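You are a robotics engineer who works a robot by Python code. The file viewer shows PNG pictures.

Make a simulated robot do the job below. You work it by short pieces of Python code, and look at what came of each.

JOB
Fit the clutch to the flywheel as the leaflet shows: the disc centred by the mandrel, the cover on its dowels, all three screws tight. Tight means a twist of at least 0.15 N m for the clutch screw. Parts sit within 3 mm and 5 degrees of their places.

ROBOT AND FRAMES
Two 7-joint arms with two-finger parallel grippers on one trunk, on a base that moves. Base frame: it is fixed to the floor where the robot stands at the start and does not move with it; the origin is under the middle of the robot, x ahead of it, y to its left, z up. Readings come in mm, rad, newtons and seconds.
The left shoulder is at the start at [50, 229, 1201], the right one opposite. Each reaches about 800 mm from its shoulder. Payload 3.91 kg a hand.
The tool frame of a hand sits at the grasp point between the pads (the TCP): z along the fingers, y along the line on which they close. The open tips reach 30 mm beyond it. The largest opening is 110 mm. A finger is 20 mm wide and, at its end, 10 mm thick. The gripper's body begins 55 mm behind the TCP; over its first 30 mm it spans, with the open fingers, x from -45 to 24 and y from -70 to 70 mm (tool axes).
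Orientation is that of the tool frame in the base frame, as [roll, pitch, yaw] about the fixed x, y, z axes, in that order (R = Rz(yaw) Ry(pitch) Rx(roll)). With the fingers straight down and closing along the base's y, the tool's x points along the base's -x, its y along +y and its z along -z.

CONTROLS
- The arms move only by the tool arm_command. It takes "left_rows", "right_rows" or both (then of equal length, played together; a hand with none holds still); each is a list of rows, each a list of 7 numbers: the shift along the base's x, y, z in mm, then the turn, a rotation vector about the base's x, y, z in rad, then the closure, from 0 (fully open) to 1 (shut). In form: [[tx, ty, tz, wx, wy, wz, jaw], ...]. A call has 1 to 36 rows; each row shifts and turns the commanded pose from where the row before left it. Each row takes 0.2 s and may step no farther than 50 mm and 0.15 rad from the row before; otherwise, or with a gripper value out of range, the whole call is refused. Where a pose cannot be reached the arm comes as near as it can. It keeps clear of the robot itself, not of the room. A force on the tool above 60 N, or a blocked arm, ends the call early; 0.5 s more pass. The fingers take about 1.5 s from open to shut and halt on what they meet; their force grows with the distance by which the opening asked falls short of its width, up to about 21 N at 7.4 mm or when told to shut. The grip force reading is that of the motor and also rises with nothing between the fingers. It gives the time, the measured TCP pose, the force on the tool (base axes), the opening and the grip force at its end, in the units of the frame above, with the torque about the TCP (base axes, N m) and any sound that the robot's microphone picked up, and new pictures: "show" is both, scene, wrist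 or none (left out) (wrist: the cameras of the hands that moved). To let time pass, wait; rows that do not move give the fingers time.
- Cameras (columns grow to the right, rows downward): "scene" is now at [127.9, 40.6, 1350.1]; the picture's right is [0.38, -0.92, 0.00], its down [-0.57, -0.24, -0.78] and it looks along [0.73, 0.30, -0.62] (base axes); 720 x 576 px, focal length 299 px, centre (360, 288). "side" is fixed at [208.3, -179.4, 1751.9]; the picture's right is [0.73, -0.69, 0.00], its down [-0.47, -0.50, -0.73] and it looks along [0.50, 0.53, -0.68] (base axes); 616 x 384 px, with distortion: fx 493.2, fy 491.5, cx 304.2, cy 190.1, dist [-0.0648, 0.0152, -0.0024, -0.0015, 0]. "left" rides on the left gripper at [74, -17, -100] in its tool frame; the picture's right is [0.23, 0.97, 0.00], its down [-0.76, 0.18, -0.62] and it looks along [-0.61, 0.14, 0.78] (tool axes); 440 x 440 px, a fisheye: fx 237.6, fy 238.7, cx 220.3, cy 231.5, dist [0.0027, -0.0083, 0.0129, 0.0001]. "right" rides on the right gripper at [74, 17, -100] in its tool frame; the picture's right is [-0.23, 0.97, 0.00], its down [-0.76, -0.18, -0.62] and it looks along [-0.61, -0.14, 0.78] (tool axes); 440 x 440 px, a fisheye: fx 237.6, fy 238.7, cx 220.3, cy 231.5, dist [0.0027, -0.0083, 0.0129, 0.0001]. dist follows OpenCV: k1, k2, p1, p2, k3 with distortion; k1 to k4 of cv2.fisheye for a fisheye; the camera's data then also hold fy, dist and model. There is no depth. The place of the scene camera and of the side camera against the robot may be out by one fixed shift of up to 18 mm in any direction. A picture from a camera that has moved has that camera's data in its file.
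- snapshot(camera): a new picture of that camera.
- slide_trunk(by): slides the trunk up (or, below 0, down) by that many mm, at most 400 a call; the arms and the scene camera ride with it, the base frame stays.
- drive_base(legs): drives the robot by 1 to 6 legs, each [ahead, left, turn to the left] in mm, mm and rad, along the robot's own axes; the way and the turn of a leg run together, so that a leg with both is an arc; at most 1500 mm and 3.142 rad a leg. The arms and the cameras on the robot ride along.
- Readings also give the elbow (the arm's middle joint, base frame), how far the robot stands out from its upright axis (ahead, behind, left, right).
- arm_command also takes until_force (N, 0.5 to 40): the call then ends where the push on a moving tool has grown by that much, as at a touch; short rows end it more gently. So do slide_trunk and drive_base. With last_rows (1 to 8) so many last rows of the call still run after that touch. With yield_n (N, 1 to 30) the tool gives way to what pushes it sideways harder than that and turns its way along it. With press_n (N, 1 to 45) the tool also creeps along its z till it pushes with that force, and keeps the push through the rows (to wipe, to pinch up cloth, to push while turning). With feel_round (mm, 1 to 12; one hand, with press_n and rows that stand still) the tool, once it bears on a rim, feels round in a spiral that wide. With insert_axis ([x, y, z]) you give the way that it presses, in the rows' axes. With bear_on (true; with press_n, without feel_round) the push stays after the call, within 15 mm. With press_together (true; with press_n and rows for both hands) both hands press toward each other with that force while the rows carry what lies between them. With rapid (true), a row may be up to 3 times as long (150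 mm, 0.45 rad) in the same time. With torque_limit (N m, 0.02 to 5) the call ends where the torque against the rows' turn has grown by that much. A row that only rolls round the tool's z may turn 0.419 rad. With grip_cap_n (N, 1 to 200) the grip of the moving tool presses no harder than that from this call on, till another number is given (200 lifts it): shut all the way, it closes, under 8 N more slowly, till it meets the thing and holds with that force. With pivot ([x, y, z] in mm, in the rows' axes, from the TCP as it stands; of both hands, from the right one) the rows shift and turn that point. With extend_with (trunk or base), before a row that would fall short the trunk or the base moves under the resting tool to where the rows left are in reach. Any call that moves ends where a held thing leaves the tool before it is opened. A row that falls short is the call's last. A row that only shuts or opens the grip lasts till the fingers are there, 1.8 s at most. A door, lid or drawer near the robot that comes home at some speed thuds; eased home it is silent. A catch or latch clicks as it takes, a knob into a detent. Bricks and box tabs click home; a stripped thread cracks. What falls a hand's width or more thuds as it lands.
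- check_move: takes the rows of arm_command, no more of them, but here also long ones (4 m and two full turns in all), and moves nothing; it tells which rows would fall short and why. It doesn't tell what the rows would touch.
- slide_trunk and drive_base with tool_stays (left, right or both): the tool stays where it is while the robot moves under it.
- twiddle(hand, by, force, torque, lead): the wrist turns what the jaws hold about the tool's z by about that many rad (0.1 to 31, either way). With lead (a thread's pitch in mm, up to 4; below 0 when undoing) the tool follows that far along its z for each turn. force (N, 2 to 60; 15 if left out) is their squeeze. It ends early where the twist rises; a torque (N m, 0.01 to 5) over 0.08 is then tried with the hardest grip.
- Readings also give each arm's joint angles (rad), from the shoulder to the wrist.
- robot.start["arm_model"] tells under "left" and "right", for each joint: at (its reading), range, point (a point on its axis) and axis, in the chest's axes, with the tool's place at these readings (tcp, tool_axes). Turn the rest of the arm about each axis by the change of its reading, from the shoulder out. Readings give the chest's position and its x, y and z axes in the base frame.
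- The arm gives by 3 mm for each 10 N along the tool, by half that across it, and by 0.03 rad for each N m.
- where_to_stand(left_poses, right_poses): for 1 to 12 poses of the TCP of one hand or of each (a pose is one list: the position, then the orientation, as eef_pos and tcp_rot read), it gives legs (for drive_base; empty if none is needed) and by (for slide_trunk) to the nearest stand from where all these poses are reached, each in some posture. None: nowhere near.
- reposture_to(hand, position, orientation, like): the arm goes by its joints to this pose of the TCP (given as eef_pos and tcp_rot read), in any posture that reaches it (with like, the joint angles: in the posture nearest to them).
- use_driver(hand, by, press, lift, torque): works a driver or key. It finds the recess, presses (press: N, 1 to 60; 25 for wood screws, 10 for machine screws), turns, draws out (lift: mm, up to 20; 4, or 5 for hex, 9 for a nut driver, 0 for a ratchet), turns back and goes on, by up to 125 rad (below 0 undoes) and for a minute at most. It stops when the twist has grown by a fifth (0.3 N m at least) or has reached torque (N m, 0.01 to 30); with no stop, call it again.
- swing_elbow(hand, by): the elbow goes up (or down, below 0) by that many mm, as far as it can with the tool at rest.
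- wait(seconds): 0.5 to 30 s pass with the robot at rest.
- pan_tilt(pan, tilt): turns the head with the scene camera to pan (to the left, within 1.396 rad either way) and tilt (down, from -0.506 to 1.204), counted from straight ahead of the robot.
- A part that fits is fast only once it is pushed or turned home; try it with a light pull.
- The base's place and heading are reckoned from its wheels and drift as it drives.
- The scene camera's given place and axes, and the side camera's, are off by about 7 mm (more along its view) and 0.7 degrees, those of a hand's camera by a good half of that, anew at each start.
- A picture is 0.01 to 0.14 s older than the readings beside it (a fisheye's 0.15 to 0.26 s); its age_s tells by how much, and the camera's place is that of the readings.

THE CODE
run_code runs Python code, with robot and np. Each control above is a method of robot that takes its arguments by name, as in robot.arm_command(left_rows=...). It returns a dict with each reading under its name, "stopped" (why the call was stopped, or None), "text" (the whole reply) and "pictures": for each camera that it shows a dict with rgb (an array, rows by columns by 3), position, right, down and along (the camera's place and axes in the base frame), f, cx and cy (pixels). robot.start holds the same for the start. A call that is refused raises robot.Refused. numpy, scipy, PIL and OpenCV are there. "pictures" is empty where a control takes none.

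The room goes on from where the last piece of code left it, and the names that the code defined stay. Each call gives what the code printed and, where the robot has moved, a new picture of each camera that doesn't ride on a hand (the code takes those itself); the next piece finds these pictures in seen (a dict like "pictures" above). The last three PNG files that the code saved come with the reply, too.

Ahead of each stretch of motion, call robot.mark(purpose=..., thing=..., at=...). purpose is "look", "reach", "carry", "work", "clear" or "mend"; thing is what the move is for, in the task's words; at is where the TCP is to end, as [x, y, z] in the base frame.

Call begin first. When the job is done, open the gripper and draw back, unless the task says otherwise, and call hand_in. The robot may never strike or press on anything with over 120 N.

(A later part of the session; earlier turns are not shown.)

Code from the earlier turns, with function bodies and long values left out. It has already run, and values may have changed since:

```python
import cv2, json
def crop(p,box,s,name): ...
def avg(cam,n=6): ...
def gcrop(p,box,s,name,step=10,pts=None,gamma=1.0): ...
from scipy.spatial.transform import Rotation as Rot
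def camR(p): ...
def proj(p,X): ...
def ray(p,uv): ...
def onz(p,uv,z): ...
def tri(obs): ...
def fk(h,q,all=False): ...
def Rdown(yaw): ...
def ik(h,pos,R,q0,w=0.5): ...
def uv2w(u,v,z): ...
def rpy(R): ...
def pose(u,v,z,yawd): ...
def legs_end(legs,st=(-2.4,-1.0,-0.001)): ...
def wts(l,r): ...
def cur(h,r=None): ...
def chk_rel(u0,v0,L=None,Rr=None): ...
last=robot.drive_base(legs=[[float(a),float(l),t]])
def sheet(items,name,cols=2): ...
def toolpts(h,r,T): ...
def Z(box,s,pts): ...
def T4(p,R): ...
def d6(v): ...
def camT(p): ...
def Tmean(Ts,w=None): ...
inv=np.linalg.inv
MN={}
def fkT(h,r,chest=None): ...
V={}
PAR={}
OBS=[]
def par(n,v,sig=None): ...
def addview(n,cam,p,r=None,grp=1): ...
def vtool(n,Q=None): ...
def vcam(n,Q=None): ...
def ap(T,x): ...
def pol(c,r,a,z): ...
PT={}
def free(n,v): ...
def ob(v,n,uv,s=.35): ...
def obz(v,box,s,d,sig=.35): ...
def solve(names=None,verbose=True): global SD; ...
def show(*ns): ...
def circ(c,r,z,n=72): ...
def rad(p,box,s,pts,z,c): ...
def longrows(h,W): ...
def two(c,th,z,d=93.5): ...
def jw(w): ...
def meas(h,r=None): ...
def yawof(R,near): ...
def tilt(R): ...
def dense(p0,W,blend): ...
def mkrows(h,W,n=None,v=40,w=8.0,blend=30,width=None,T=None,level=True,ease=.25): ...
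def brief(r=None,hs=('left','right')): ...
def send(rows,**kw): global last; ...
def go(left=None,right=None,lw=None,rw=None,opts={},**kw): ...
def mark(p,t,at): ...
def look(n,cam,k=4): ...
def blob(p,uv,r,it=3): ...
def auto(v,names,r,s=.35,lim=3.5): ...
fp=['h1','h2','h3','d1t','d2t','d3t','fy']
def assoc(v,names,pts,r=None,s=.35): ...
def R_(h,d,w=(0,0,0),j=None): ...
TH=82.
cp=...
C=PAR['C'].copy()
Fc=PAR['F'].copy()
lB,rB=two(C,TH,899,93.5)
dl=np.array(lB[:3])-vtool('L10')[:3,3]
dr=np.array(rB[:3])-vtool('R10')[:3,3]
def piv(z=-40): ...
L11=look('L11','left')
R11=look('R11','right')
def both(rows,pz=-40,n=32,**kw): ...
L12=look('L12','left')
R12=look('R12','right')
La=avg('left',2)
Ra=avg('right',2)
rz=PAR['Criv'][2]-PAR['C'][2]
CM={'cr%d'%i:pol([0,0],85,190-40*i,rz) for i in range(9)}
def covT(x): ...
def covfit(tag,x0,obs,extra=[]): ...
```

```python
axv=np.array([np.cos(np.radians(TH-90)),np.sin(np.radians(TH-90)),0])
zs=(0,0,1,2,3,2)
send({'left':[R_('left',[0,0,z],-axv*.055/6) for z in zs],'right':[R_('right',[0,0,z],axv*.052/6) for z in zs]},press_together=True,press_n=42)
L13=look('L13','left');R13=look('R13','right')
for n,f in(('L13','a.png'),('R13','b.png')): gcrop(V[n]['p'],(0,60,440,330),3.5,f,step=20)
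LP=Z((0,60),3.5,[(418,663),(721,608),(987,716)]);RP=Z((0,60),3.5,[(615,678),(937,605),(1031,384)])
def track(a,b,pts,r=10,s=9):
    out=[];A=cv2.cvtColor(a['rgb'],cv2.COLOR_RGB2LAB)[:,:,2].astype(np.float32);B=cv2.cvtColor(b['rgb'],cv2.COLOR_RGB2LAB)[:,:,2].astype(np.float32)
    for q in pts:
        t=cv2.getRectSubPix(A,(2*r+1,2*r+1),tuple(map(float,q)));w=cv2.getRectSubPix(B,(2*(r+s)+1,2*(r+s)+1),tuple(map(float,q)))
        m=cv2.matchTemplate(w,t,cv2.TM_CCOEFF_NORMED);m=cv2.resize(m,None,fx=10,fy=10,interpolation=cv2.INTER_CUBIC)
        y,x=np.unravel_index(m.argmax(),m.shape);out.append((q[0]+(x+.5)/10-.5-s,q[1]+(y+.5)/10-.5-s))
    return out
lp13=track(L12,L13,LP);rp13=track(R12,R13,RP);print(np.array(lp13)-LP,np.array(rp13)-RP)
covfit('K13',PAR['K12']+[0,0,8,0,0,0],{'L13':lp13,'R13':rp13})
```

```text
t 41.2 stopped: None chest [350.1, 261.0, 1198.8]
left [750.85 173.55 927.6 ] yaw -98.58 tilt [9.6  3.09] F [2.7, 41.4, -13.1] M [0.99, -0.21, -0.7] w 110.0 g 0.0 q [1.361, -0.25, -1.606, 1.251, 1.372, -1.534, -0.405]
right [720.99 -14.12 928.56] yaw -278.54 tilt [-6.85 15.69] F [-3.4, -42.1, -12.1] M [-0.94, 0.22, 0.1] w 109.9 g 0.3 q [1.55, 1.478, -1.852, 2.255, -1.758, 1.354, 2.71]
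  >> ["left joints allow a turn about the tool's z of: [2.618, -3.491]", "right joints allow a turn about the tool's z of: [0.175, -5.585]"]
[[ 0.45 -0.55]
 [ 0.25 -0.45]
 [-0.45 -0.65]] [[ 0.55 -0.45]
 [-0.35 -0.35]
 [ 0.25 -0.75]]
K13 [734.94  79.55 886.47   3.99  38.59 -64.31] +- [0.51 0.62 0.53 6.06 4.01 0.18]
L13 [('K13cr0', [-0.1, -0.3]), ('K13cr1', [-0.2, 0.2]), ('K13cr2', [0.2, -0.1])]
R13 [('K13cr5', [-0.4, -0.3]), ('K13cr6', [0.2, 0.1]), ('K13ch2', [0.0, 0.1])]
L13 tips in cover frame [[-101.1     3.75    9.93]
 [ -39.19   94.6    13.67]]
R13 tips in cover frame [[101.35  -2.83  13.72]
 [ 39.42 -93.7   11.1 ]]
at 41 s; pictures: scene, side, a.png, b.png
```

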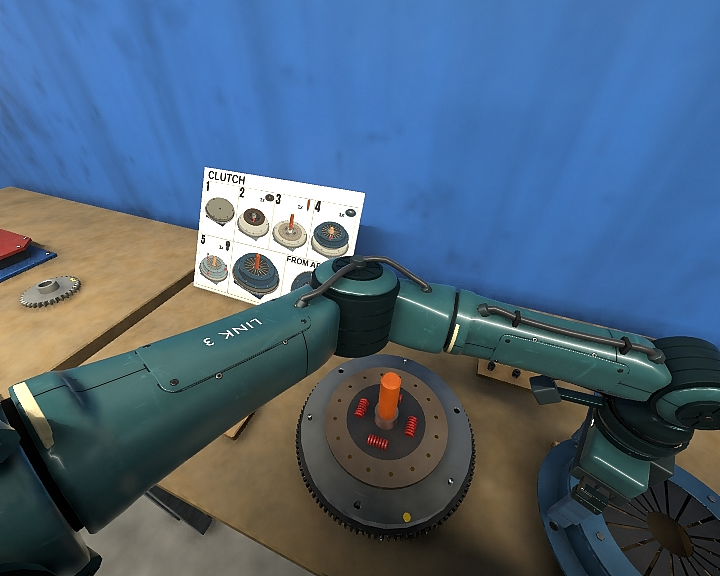

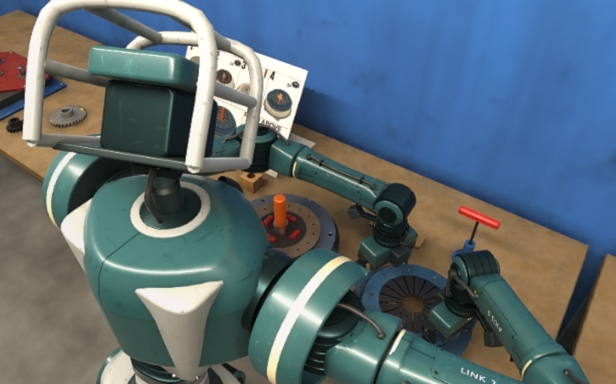

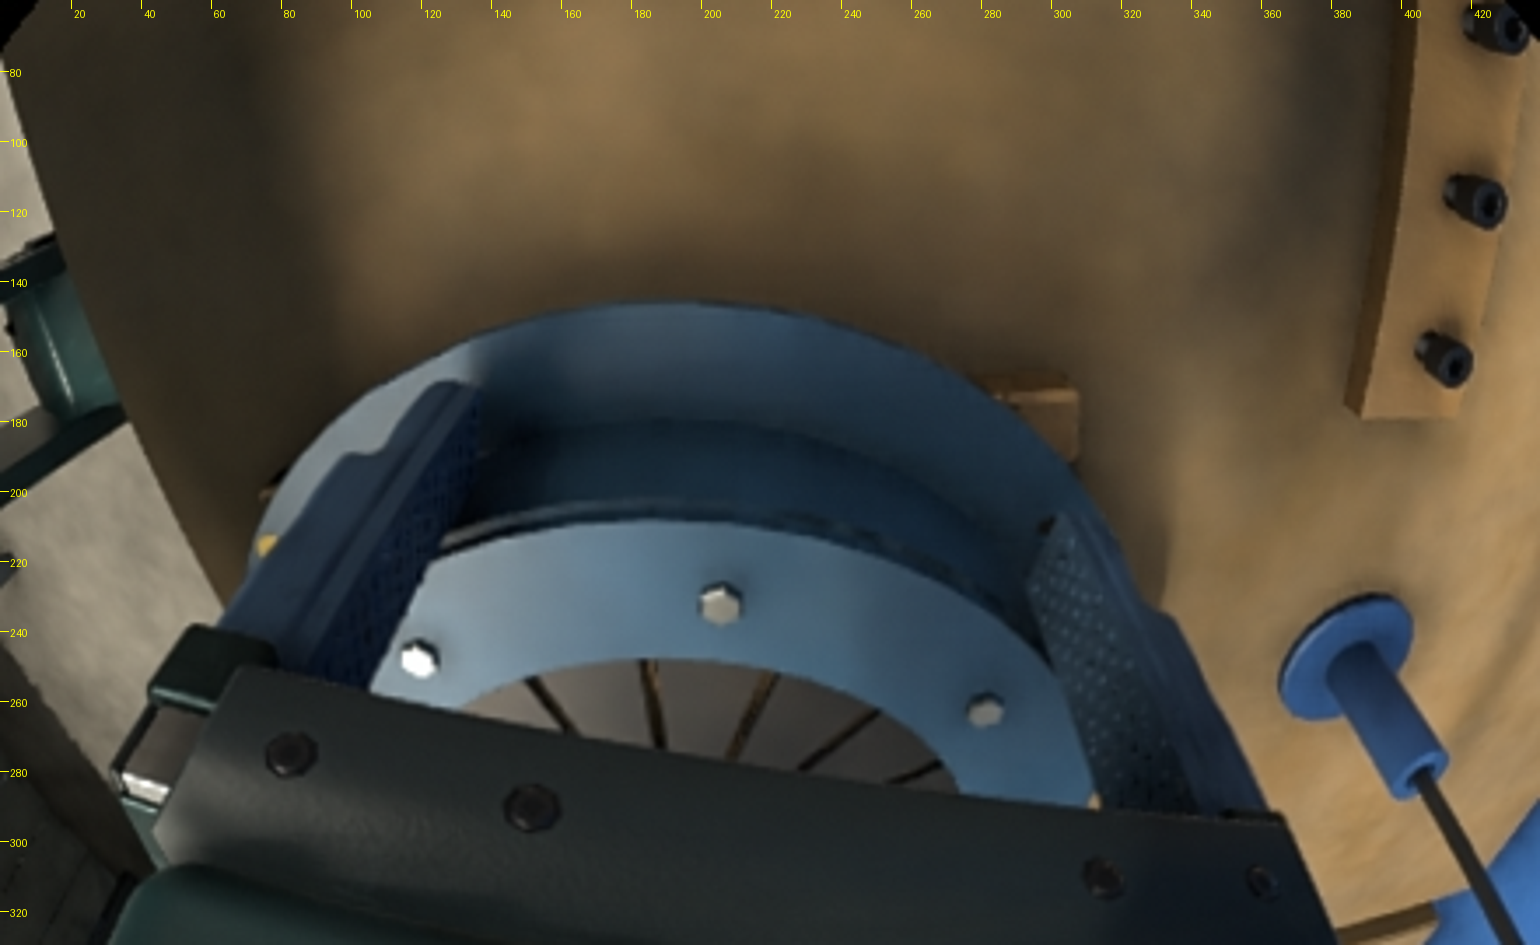

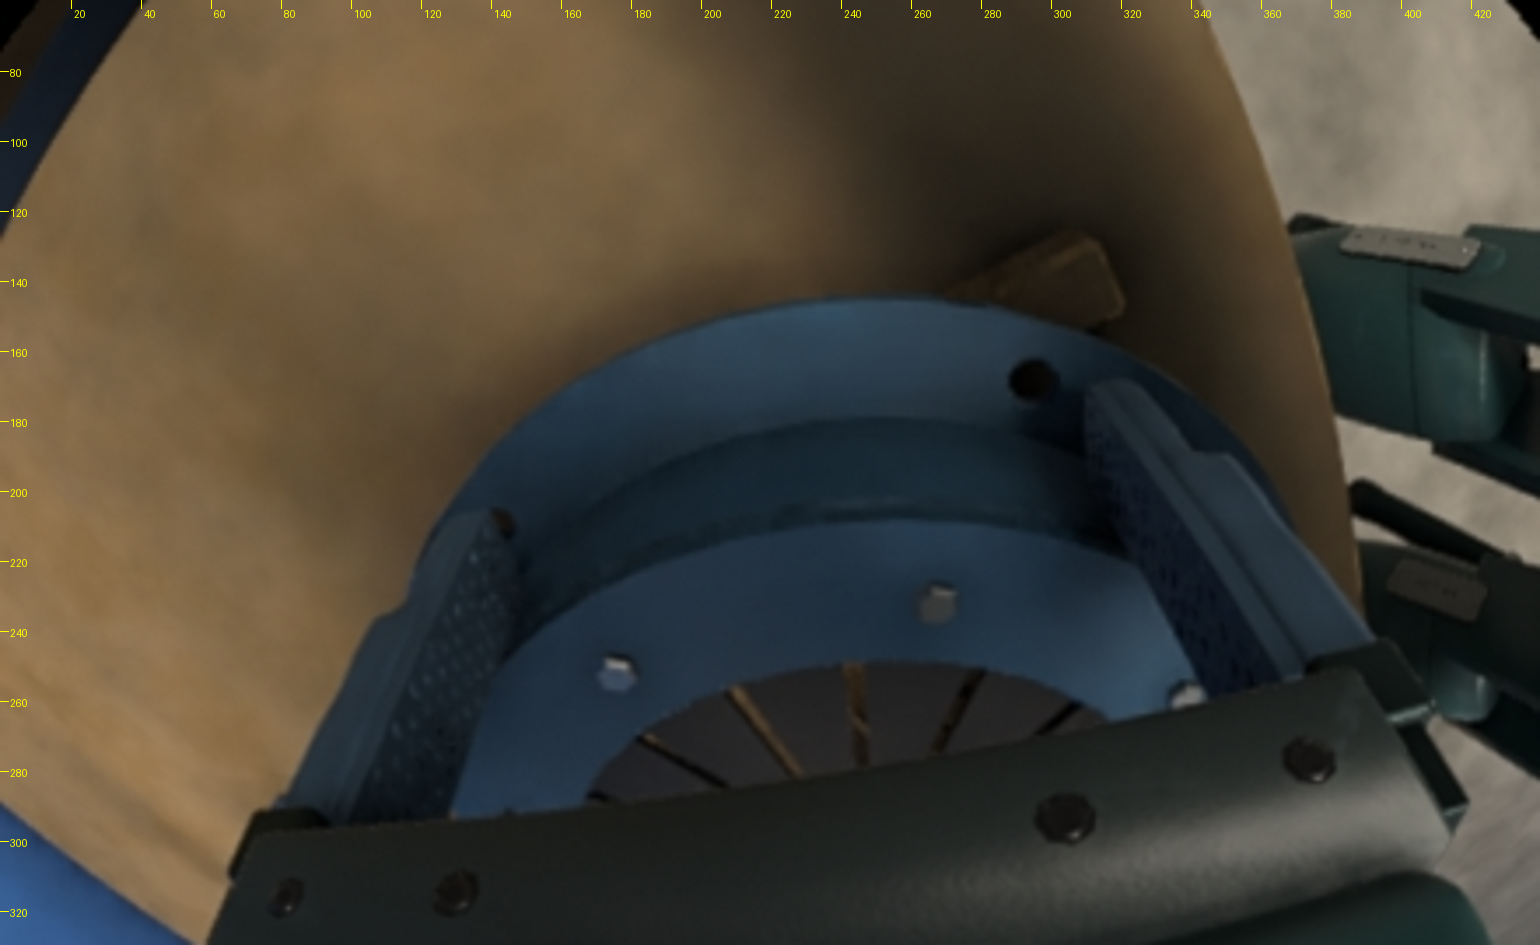

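```python
K=PAR['K13'].copy();Fc=PAR['F'].copy();AF=PAR['Fa'][5]
def covrows(K,W,n,blend=45,ease=.25,tl=True,gain=1):
    D=dense(np.r_[K[:3],K[5]],W,blend);dd=np.diff(D,axis=0);s=np.r_[0,np.cumsum(np.linalg.norm(dd[:,:3],axis=1)+np.abs(dd[:,3])*.8+1e-9)]
    t=(np.arange(n)+.5)/n;vel=np.minimum(1,np.minimum(t,1-t)/ease);u=np.r_[0,np.cumsum(vel)]/vel.sum()
    Q=np.array([np.interp(u*s[-1],s,D[:,k]) for k in range(4)]).T
    tv=np.array([K[3],K[4],0])/1000*gain
    Rs=[Rot.from_euler('z',Q[k,3]-K[5],degrees=True)*Rot.from_rotvec(-tv*min(1,u[k]*1.5)) for k in range(n+1)]
    return [np.r_[Q[k+1,:3]-Q[k,:3],(Rs[k+1]*Rs[k].inv()).as_rotvec()] for k in range(n)]
def handrows(rows,pz=-42):
    out={};pv=(meas('left')[:3,3]+meas('right')[:3,3])/2+[0,0,pz]
    for h in('left','right'):
        o=meas(h)[:3,3]-pv;L=[]
        for r in rows:
            o2=Rot.from_rotvec(r[3:6]).apply(o);L.append(R_(h,r[:3]+o2-o,r[3:6]));o=o2
        out[h+'_rows']=L
    return out
w1=K[:2]+(Fc[:2]-K[:2])*.28
rows=covrows(K,[[*w1,1040,K[5]+22],[*Fc[:2],1040,AF],[*Fc[:2],992,AF]],30,blend=35,gain=.95)
print(np.abs(rows).max(0))
ck=robot.check_move(**handrows(rows))['text'];print(ck)
if ck.startswith('every'):
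    both(rows,pz=-42,n=42)
    L14=look('L14','left');R14=look('R14','right');S14=look('S14','scene')
    lp14=track(L12,L14,LP);rp14=track(R12,R14,RP);print(np.array(lp14)-LP,np.array(rp14)-RP)
    for n,f in(('L14','a.png'),('R14','b.png')): gcrop(V[n]['p'],(0,60,440,330),3.5,f,step=20,pts=np.vstack([lp14 if n[0]=='L' else rp14,proj(vcam(n),[PT[k](PAR) for k in fp])]))
    gcrop(S14,(250,280,550,550),5,'c.png',pts=proj(vcam('S14'),[PT[k](PAR) for k in fp]))
```

```text
[ 3.12 19.23 17.76  0.    0.    0.07]
every row is in reach
t 47.7 stopped: None chest [350.2, 259.2, 1198.7]
left [ 667.08  428.22 1042.53] yaw -22.78 tilt [  -9.84 -121.42] F [-34.6, 16.2, 0.4] M [-0.98, -2.31, 0.06] w 110.0 g 0.0 q [1.412, 0.656, -1.285, 2.255, 1.471, -1.763, 0.969]
right [ 734.92  405.35 1041.88] yaw -202.95 tilt [82.14 86.7 ] F [35.7, -16.7, 0.7] M [1.02, 2.26, 0.25] w 109.9 g 0.0 q [1.63, 0.113, -1.539, 1.548, -1.431, 1.524, 2.032]
  >> ["left joints allow a turn about the tool's z of: [3.84, -2.094]", "right joints allow a turn about the tool's z of: [0.873, -5.061]", 'heard: thud']
mid [ 701.    416.79 1042.2 ] dist 71.6 ang 161.37 Fsum [ 1.1 -0.5  1.1] elbows [568.5, 717.7, 1161.9] [747.6, 92.2, 1217.7]
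[[-9.35 -9.35]
 [-9.35  8.45]
 [-8.05 -9.35]] [[ 2.75  9.35]
 [-1.35  7.65]
 [ 7.25  9.35]]
at 48 s; pictures: scene, side, a.png, b.png, c.png
```

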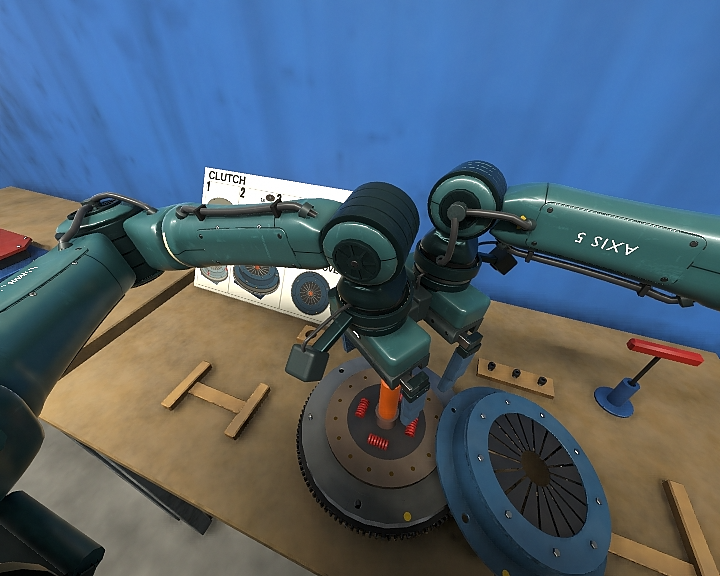

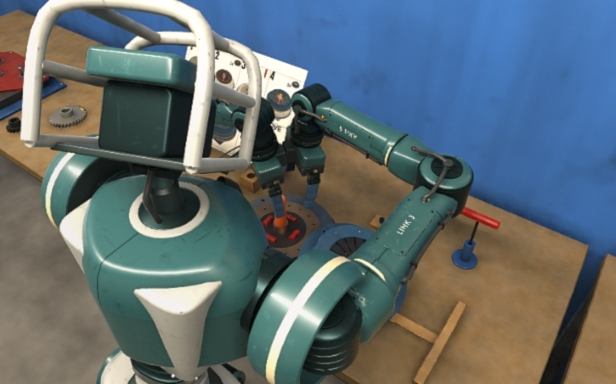

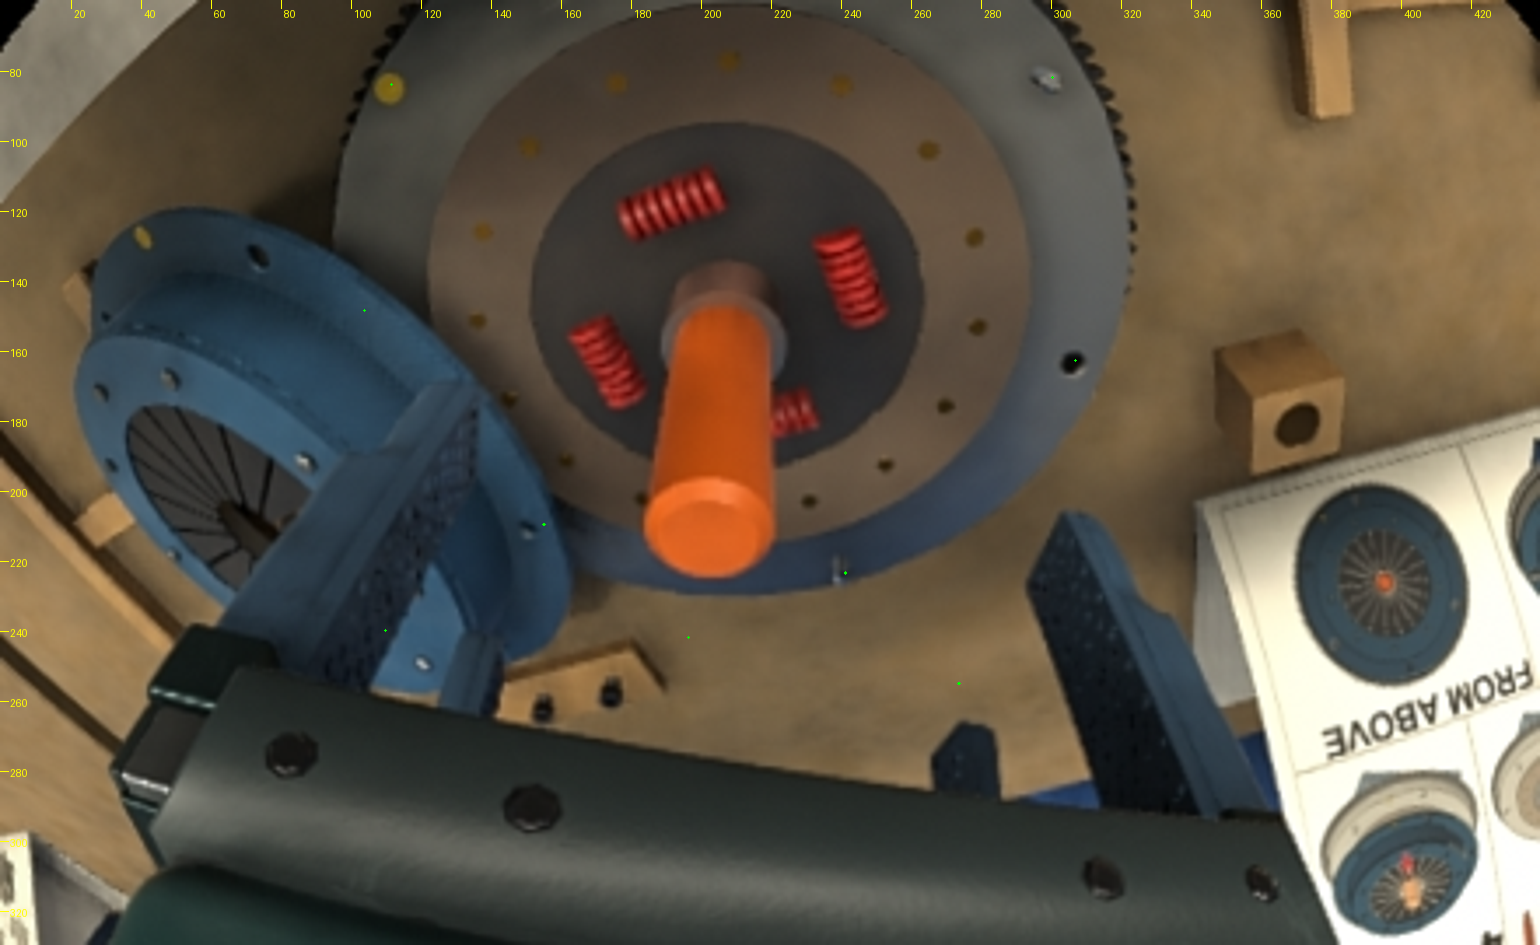

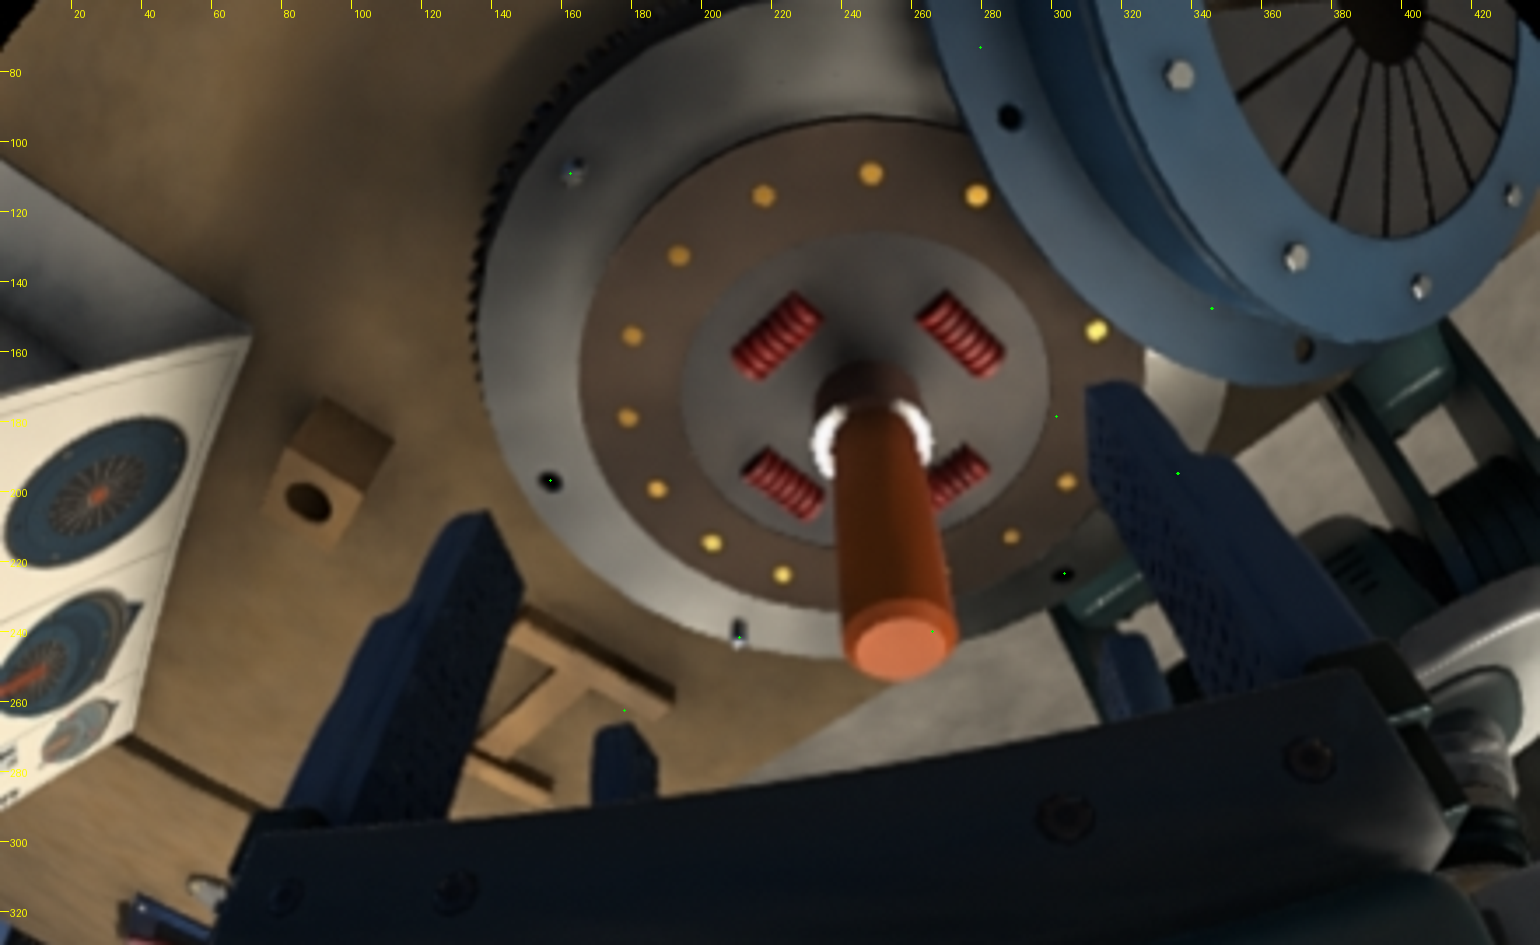

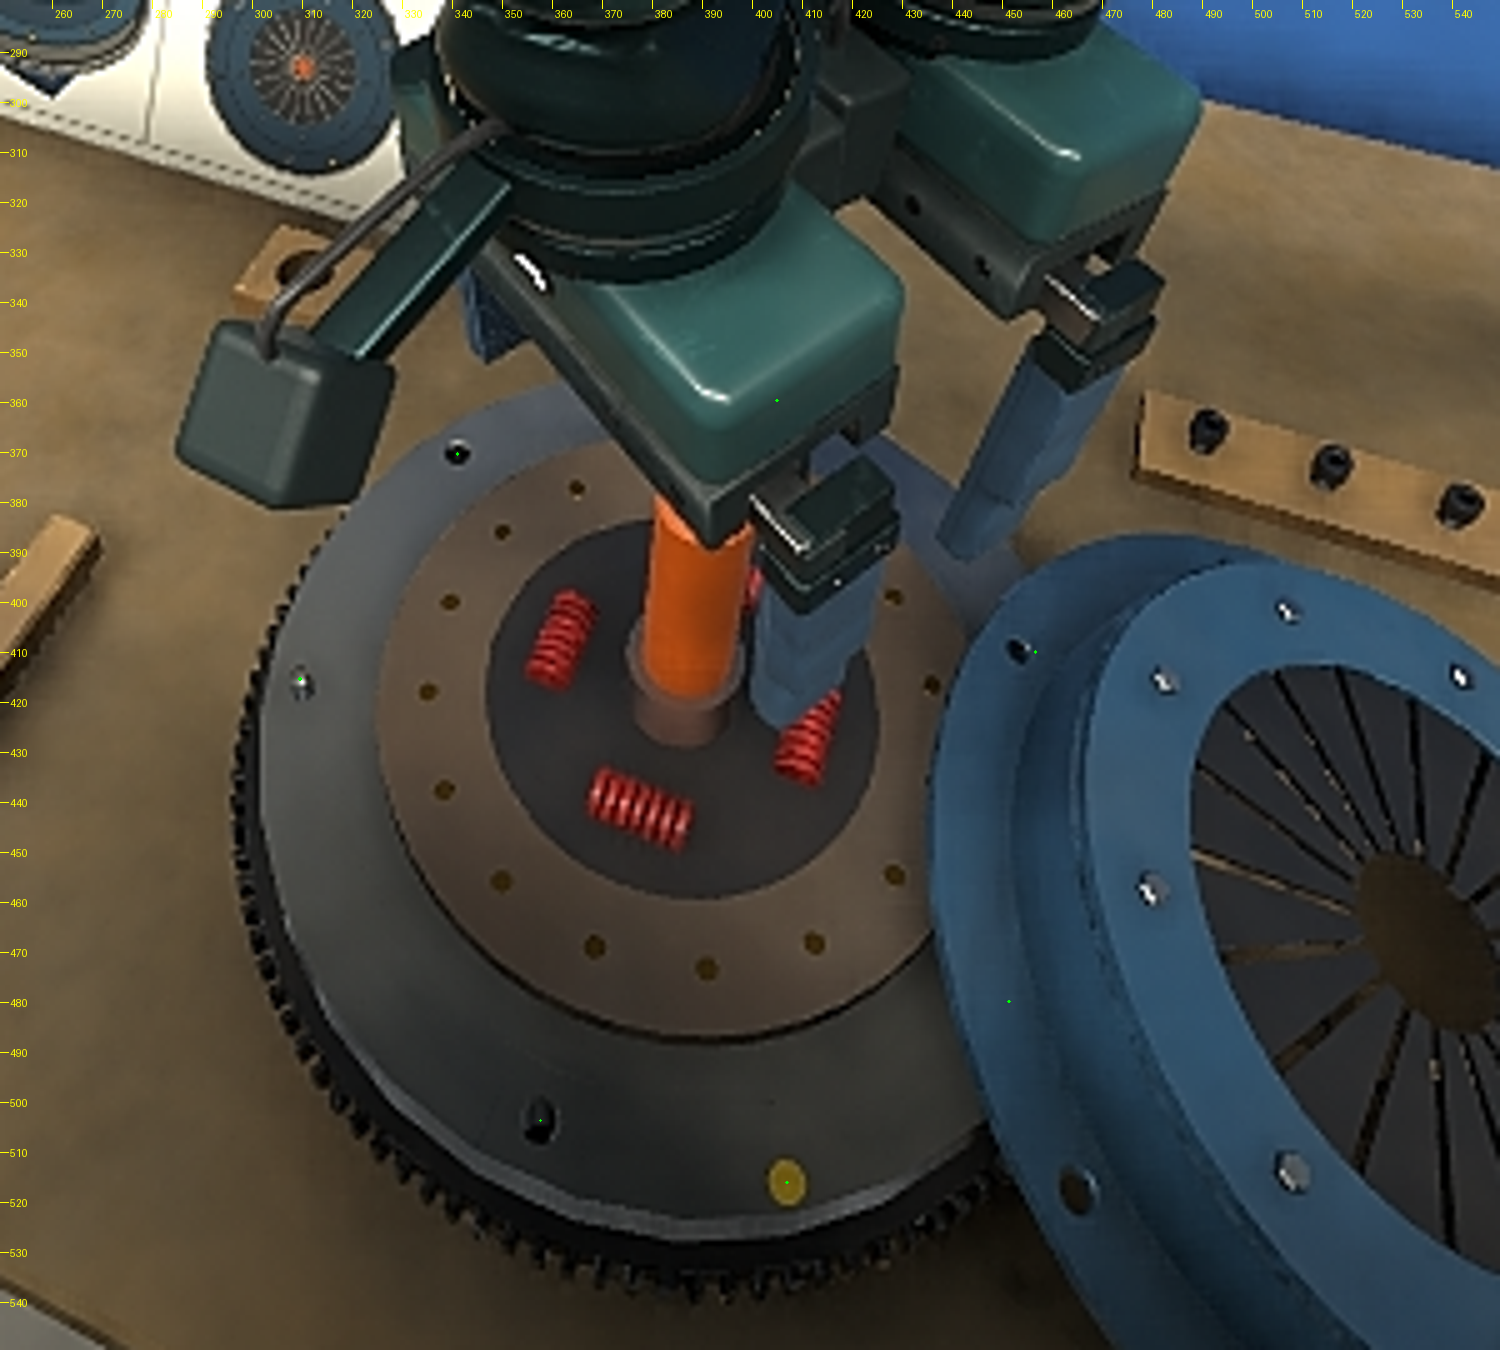

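```python
ST14=last;print(last['text'])
gcrop(S14,(420,370,720,576),5,'a.png',gamma=.75)
gcrop(R14,(240,0,440,200),6,'b.png',gamma=.75)
D14=avg('side');gcrop(D14,(240,180,500,384),5,'c.png')
```

```text
time: 47.7
left_eef_pos: [666.7, 428.9, 1042.7]
left_tcp_rot: [3.104, 0.115, 2.744]
left_force: [-34.6, 16.2, 0.4]
left_wrist_torque: [-0.98, -2.31, 0.06]
left_width: 110.0
left_gripper_force: 0.0
left_joint angles: [1.412, 0.656, -1.285, 2.255, 1.471, -1.763, 0.969]
left_elbow: [568.5, 717.7, 1161.9]
right_eef_pos: [734.3, 406.0, 1041.7]
right_tcp_rot: [-3.099, 0.112, -0.402]
right_force: [35.7, -16.7, 0.7]
right_wrist_torque: [1.02, 2.26, 0.25]
right_width: 109.9
right_gripper_force: 0.0
right_joint angles: [1.63, 0.113, -1.539, 1.548, -1.431, 1.524, 2.032]
right_elbow: [747.6, 92.2, 1217.7]
left joints allow a turn about the tool's z of: [3.84, -2.094]
right joints allow a turn about the tool's z of: [0.873, -5.061]
trunk travel left (down, up): [-418.0, 85.0]
robot x, y, heading: [348.6, 260.9, 0.192]
stands out: [489.0, 295.0, 468.0, 295.0]
chest position: [350.2, 259.2, 1198.7]
chest axes: [[0.9813, 0.1927, 0.0], [-0.1927, 0.9813, 0.0], [0.0, 0.0, 1.0]]
head pan, tilt: [0.391, 0.668]
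heard: thud
at 48 s; pictures: a.png, b.png, c.png
```

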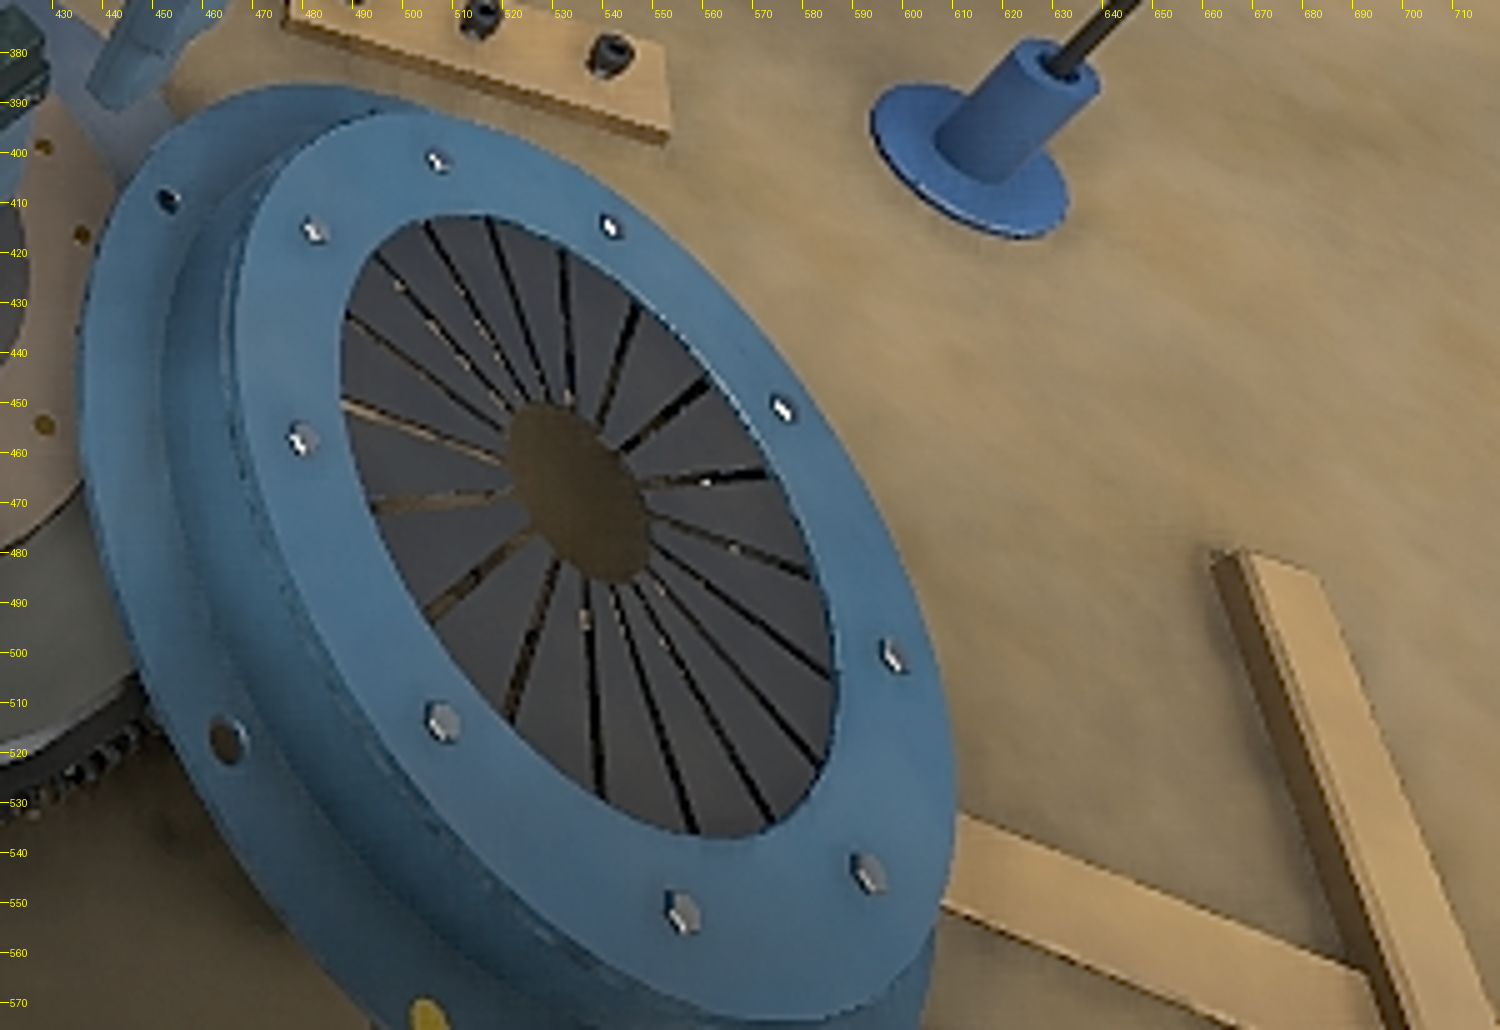

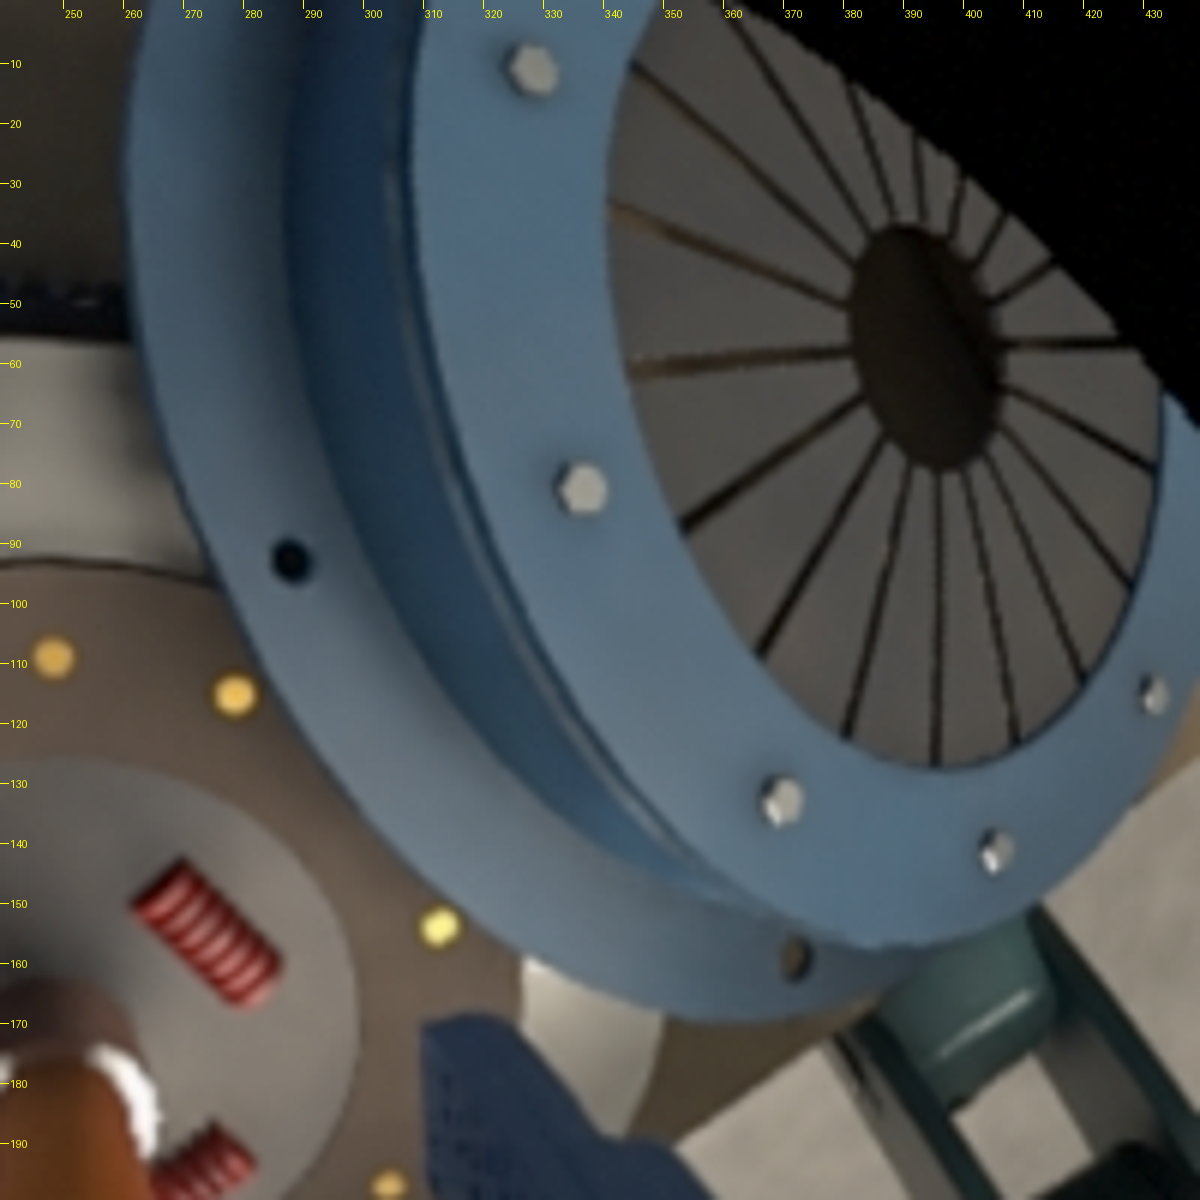

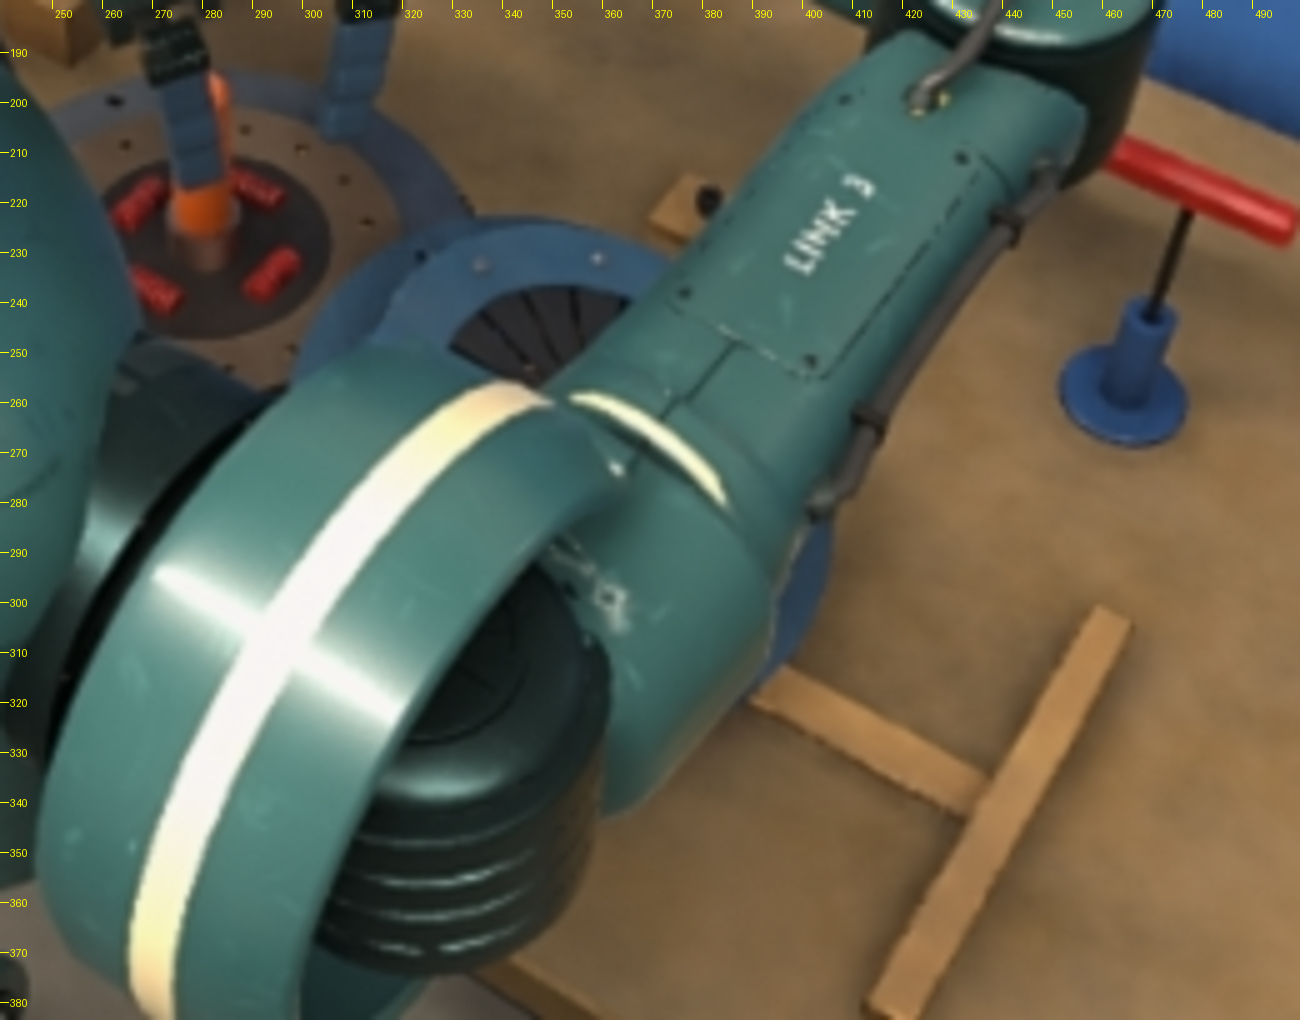

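```python
tag='K14';par(tag,[700,235,900,280,50,-35])
for k in CM: PT[tag+k]=lambda Q,k=k:ap(covT(Q['K14']),CM[k])
obz('S14',(420,370),5,{tag+k:v for k,v in dict(cr0=(443,722),cr1=(304,439),cr2=(317,231),cr3=(439,161),cr4=(612,226),cr5=(784,409),cr6=(896,656),cr7=(869,873),cr8=(683,914),ch3=(229,741),ch4=(169,201)).items()},.45)
obz('S14',(250,280),5,dict(h2=(457,453),h1=(539,1121),fy=(787,1183)))
obz('R14',(240,0),6,{tag+k:v for k,v in dict(cr3=(535,69),cr2=(583,490),cr1=(784,802),cr0=(998,853),cr8=(1156,695),ch4=(292,563)).items()},.45)
obz('R14',(0,60),3.5,dict(h2=(551,482),h1=(1063,575)),.45)
obz('L14',(0,60),3.5,{tag+k:v for k,v in dict(cy=(143,238),ch3=(258,258),cr0=(171,379),cr8=(100,393),cr1=(306,461)).items()},.5)
obz('L14',(0,60),3.5,dict(fy=(389,88),h2=(1074,364)),.45)
par('hz',[29]);PT['K14cc']=lambda Q:ap(covT(Q['K14']),[0,0,Q['hz'][0]])
obz('R14',(240,0),6,dict(K14cc=(932,350)),.7);obz('S14',(420,370),5,dict(K14cc=(580,491)),.7)
solve(['K14','v_S14','v_R14','v_L14','hz']);show('K14','hz','v_S14','v_R14','v_L14')
TK=covT(PAR['K14'])
for a in range(0,360,30):
    x=ap(TK,pol([0,0],125,a,-3));print(a,x,round(np.linalg.norm(x[:2]-Fc[:2])))
print('d1 in cover',ap(inv(TK),PT['d1t'](PAR)))
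gcrop(R14,(240,0,440,200),6,'b.png',gamma=.75,pts=proj(vcam('R14'),ap(TK,np.vstack([circ([0,0],100,33.5),circ([0,0],70,33.5),circ([0,0],101,0),circ([0,0],101,30),circ([0,0],125,0),circ([0,0],20,29.5,36)]))))
```

```text
S0 rms 0.15 []
D0 rms 0.21 []
R0 rms 0.16 []
L0 rms 0.13 []
S1 rms 0.26 []
R1 rms 0.20 []
L1 rms 0.28 []
L2 rms 0.13 []
R2 rms 0.20 []
L4 rms 0.27 [('d4r10', [0.3, -1.0])]
S4 rms 0.13 []
L5 rms 0.18 []
L6 rms 0.34 []
S6 rms 0.12 []
L9 rms 0.17 []
L8 rms 0.39 []
L10 rms 0.25 []
R10 rms 0.38 []
L12 rms 0.19 []
R12 rms 0.08 []
L11 rms 0.04 []
R11 rms 0.22 []
L13 rms 0.22 []
R13 rms 0.23 []
S14 rms 0.20 []
R14 rms 0.21 []
L14 rms 0.40 []
K14 [722.33 227.27 889.33 318.99  80.64 -28.51] +- [0.32 0.32 0.46 3.27 3.48 0.1 ]
hz [31.16] +- [0.76]
v_S14 [-0.01  0.05  0.02  0.05  0.18 -0.13] +- [0.43 0.45 0.45 0.88 0.9  1.  ]
v_R14 [ 0.58  0.14  0.17 -0.04 -0.07 -0.65] +- [0.35 0.31 0.39 1.1  1.14 1.09]
v_L14 [0.88 0.23 0.03 0.05 0.3  0.31] +- [0.33 0.33 0.43 1.11 1.19 1.07]
0 [830.82 172.95 859.1 ] 284
30 [846.69 232.89 877.61] 246
60 [829.17 291.57 898.5 ] 192
90 [782.97 333.27 916.17] 130
120 [720.45 346.82 925.89] 78
150 [658.37 328.59 925.05] 88
180 [613.37 283.47 913.88] 147
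210 [597.5  223.53 895.36] 208
240 [615.01 164.85 874.47] 258
270 [661.22 123.14 856.8 ] 291
300 [723.74 109.59 847.08] 307
330 [785.82 127.82 847.92] 305
d1 in cover [-98.48  36.94  -6.95]
at 48 s; pictures: b.png
```

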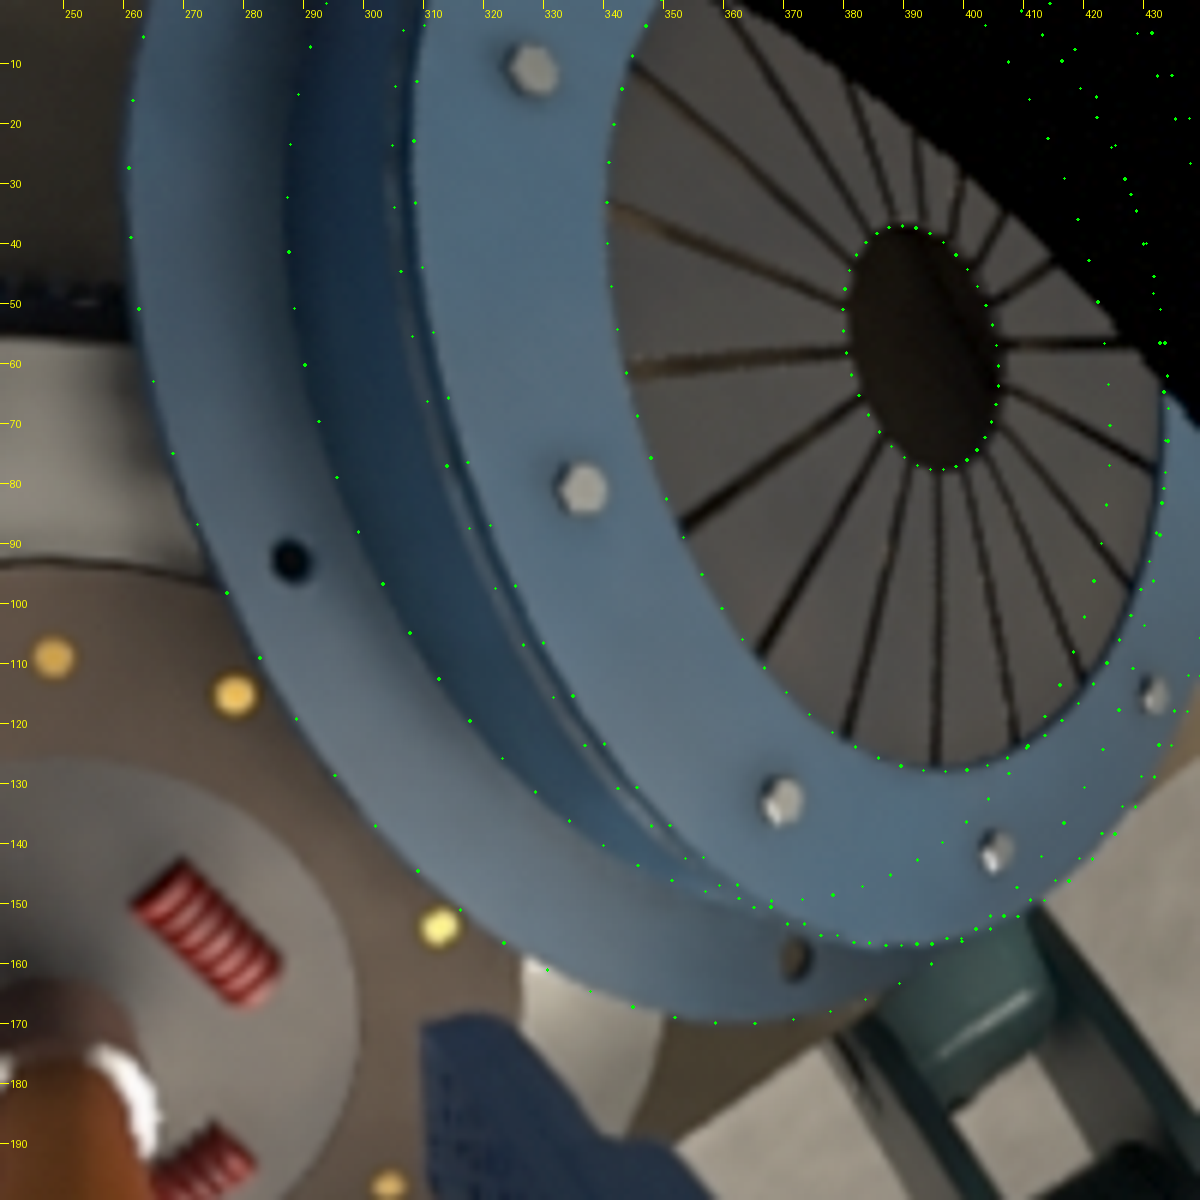

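```python
a=meas('left')[:3,3]-meas('right')[:3,3];a=np.array([np.cos(np.radians(157)),np.sin(np.radians(157)),0])
mark('mend','cover',meas('left')[:3,3]+a*65+[0,0,20])
pr=np.array([.15,.3,.35,.2])
send({'left':[R_('left',(a*72+[0,0,20])*k) for k in pr],'right':[R_('right',(-a*72+[0,0,20])*k) for k in pr]})
PHI=130.
def grasp(TK,h,d,z,pre=.055):
    ang=PHI if h=='left' else PHI+180
    T=T4(pol([0,0],d,ang,z),Rdown(np.radians(ang-180))@Rot.from_rotvec([0,-pre,0]).as_matrix());return TK@T
print(grasp(np.eye(4),'left',100,0)[:3,2],pol([0,0],1,PHI,0))
def posrows(h,Ts,T0=None,j=None):
    T=meas(h) if T0 is None else T0;out=[]
    for U in Ts: out.append(R_(h,U[:3,3]-T[:3,3],Rot.from_matrix(U[:3,:3]@T[:3,:3].T).as_rotvec(),j));T=U
    return out
def prof(n,ease=.25):
    t=(np.arange(n)+.5)/n;v=np.minimum(1,np.minimum(t,1-t)/ease);return np.cumsum(v)/v.sum()
def lerpT(A,B,s): return T4(A[:3,3]+(B[:3,3]-A[:3,3])*s,Rot.from_rotvec(Rot.from_matrix(B[:3,:3]@A[:3,:3].T).as_rotvec()*s).as_matrix()@A[:3,:3])
K=PAR['K14'].copy();TK=covT(K)
mid=(meas('left')[:3,3]+meas('right')[:3,3])/2
A0=covT([*mid,0,0,157-PHI]);A1=TK@T4([0,0,85],np.eye(3))
plan={}
for h in('left','right'):
    l0=inv(A0)@meas(h);l1=grasp(np.eye(4),h,102,0)
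    plan[h]=[lerpT(A0,A1,s)@lerpT(l0,l1,s) for s in prof(14)]
KL=covT([*K[:2],942,0,0,K[5]])
print(robot.check_move(**{h+'_rows':posrows(h,plan[h]+[grasp(TK,h,102,34),grasp(TK,h,85,34),grasp(KL,h,85,42),grasp(covT([*K[:2],925,0,0,AF]),h,85,42)]) for h in plan})['text'])
```

```text
t 49.0 stopped: None chest [349.4, 260.7, 1201.3]
left [ 610.07  453.76 1063.91] yaw -22.45 tilt [ 12.29 -70.56] F [-0.4, 0.2, 1.0] M [0.0, 0.03, 0.0] w 110.0 g 0.0 q [1.496, 0.778, -1.267, 2.424, 1.653, -1.78, 1.054]
right [ 787.45  383.36 1063.37] yaw -202.27 tilt [54.27 34.99] F [-0.4, -0.1, 0.3] M [0.02, 0.02, -0.02] w 109.9 g 0.1 q [1.676, 0.157, -1.541, 1.447, -1.435, 1.578, 1.88]
  >> ["left joints allow a turn about the tool's z of: [4.014, -1.92]", "right joints allow a turn about the tool's z of: [1.047, -4.887]"]
[ 0.04 -0.04 -1.  ] [-0.64  0.77  0.  ]
every row is in reach
at 49 s; pictures: scene, side
```

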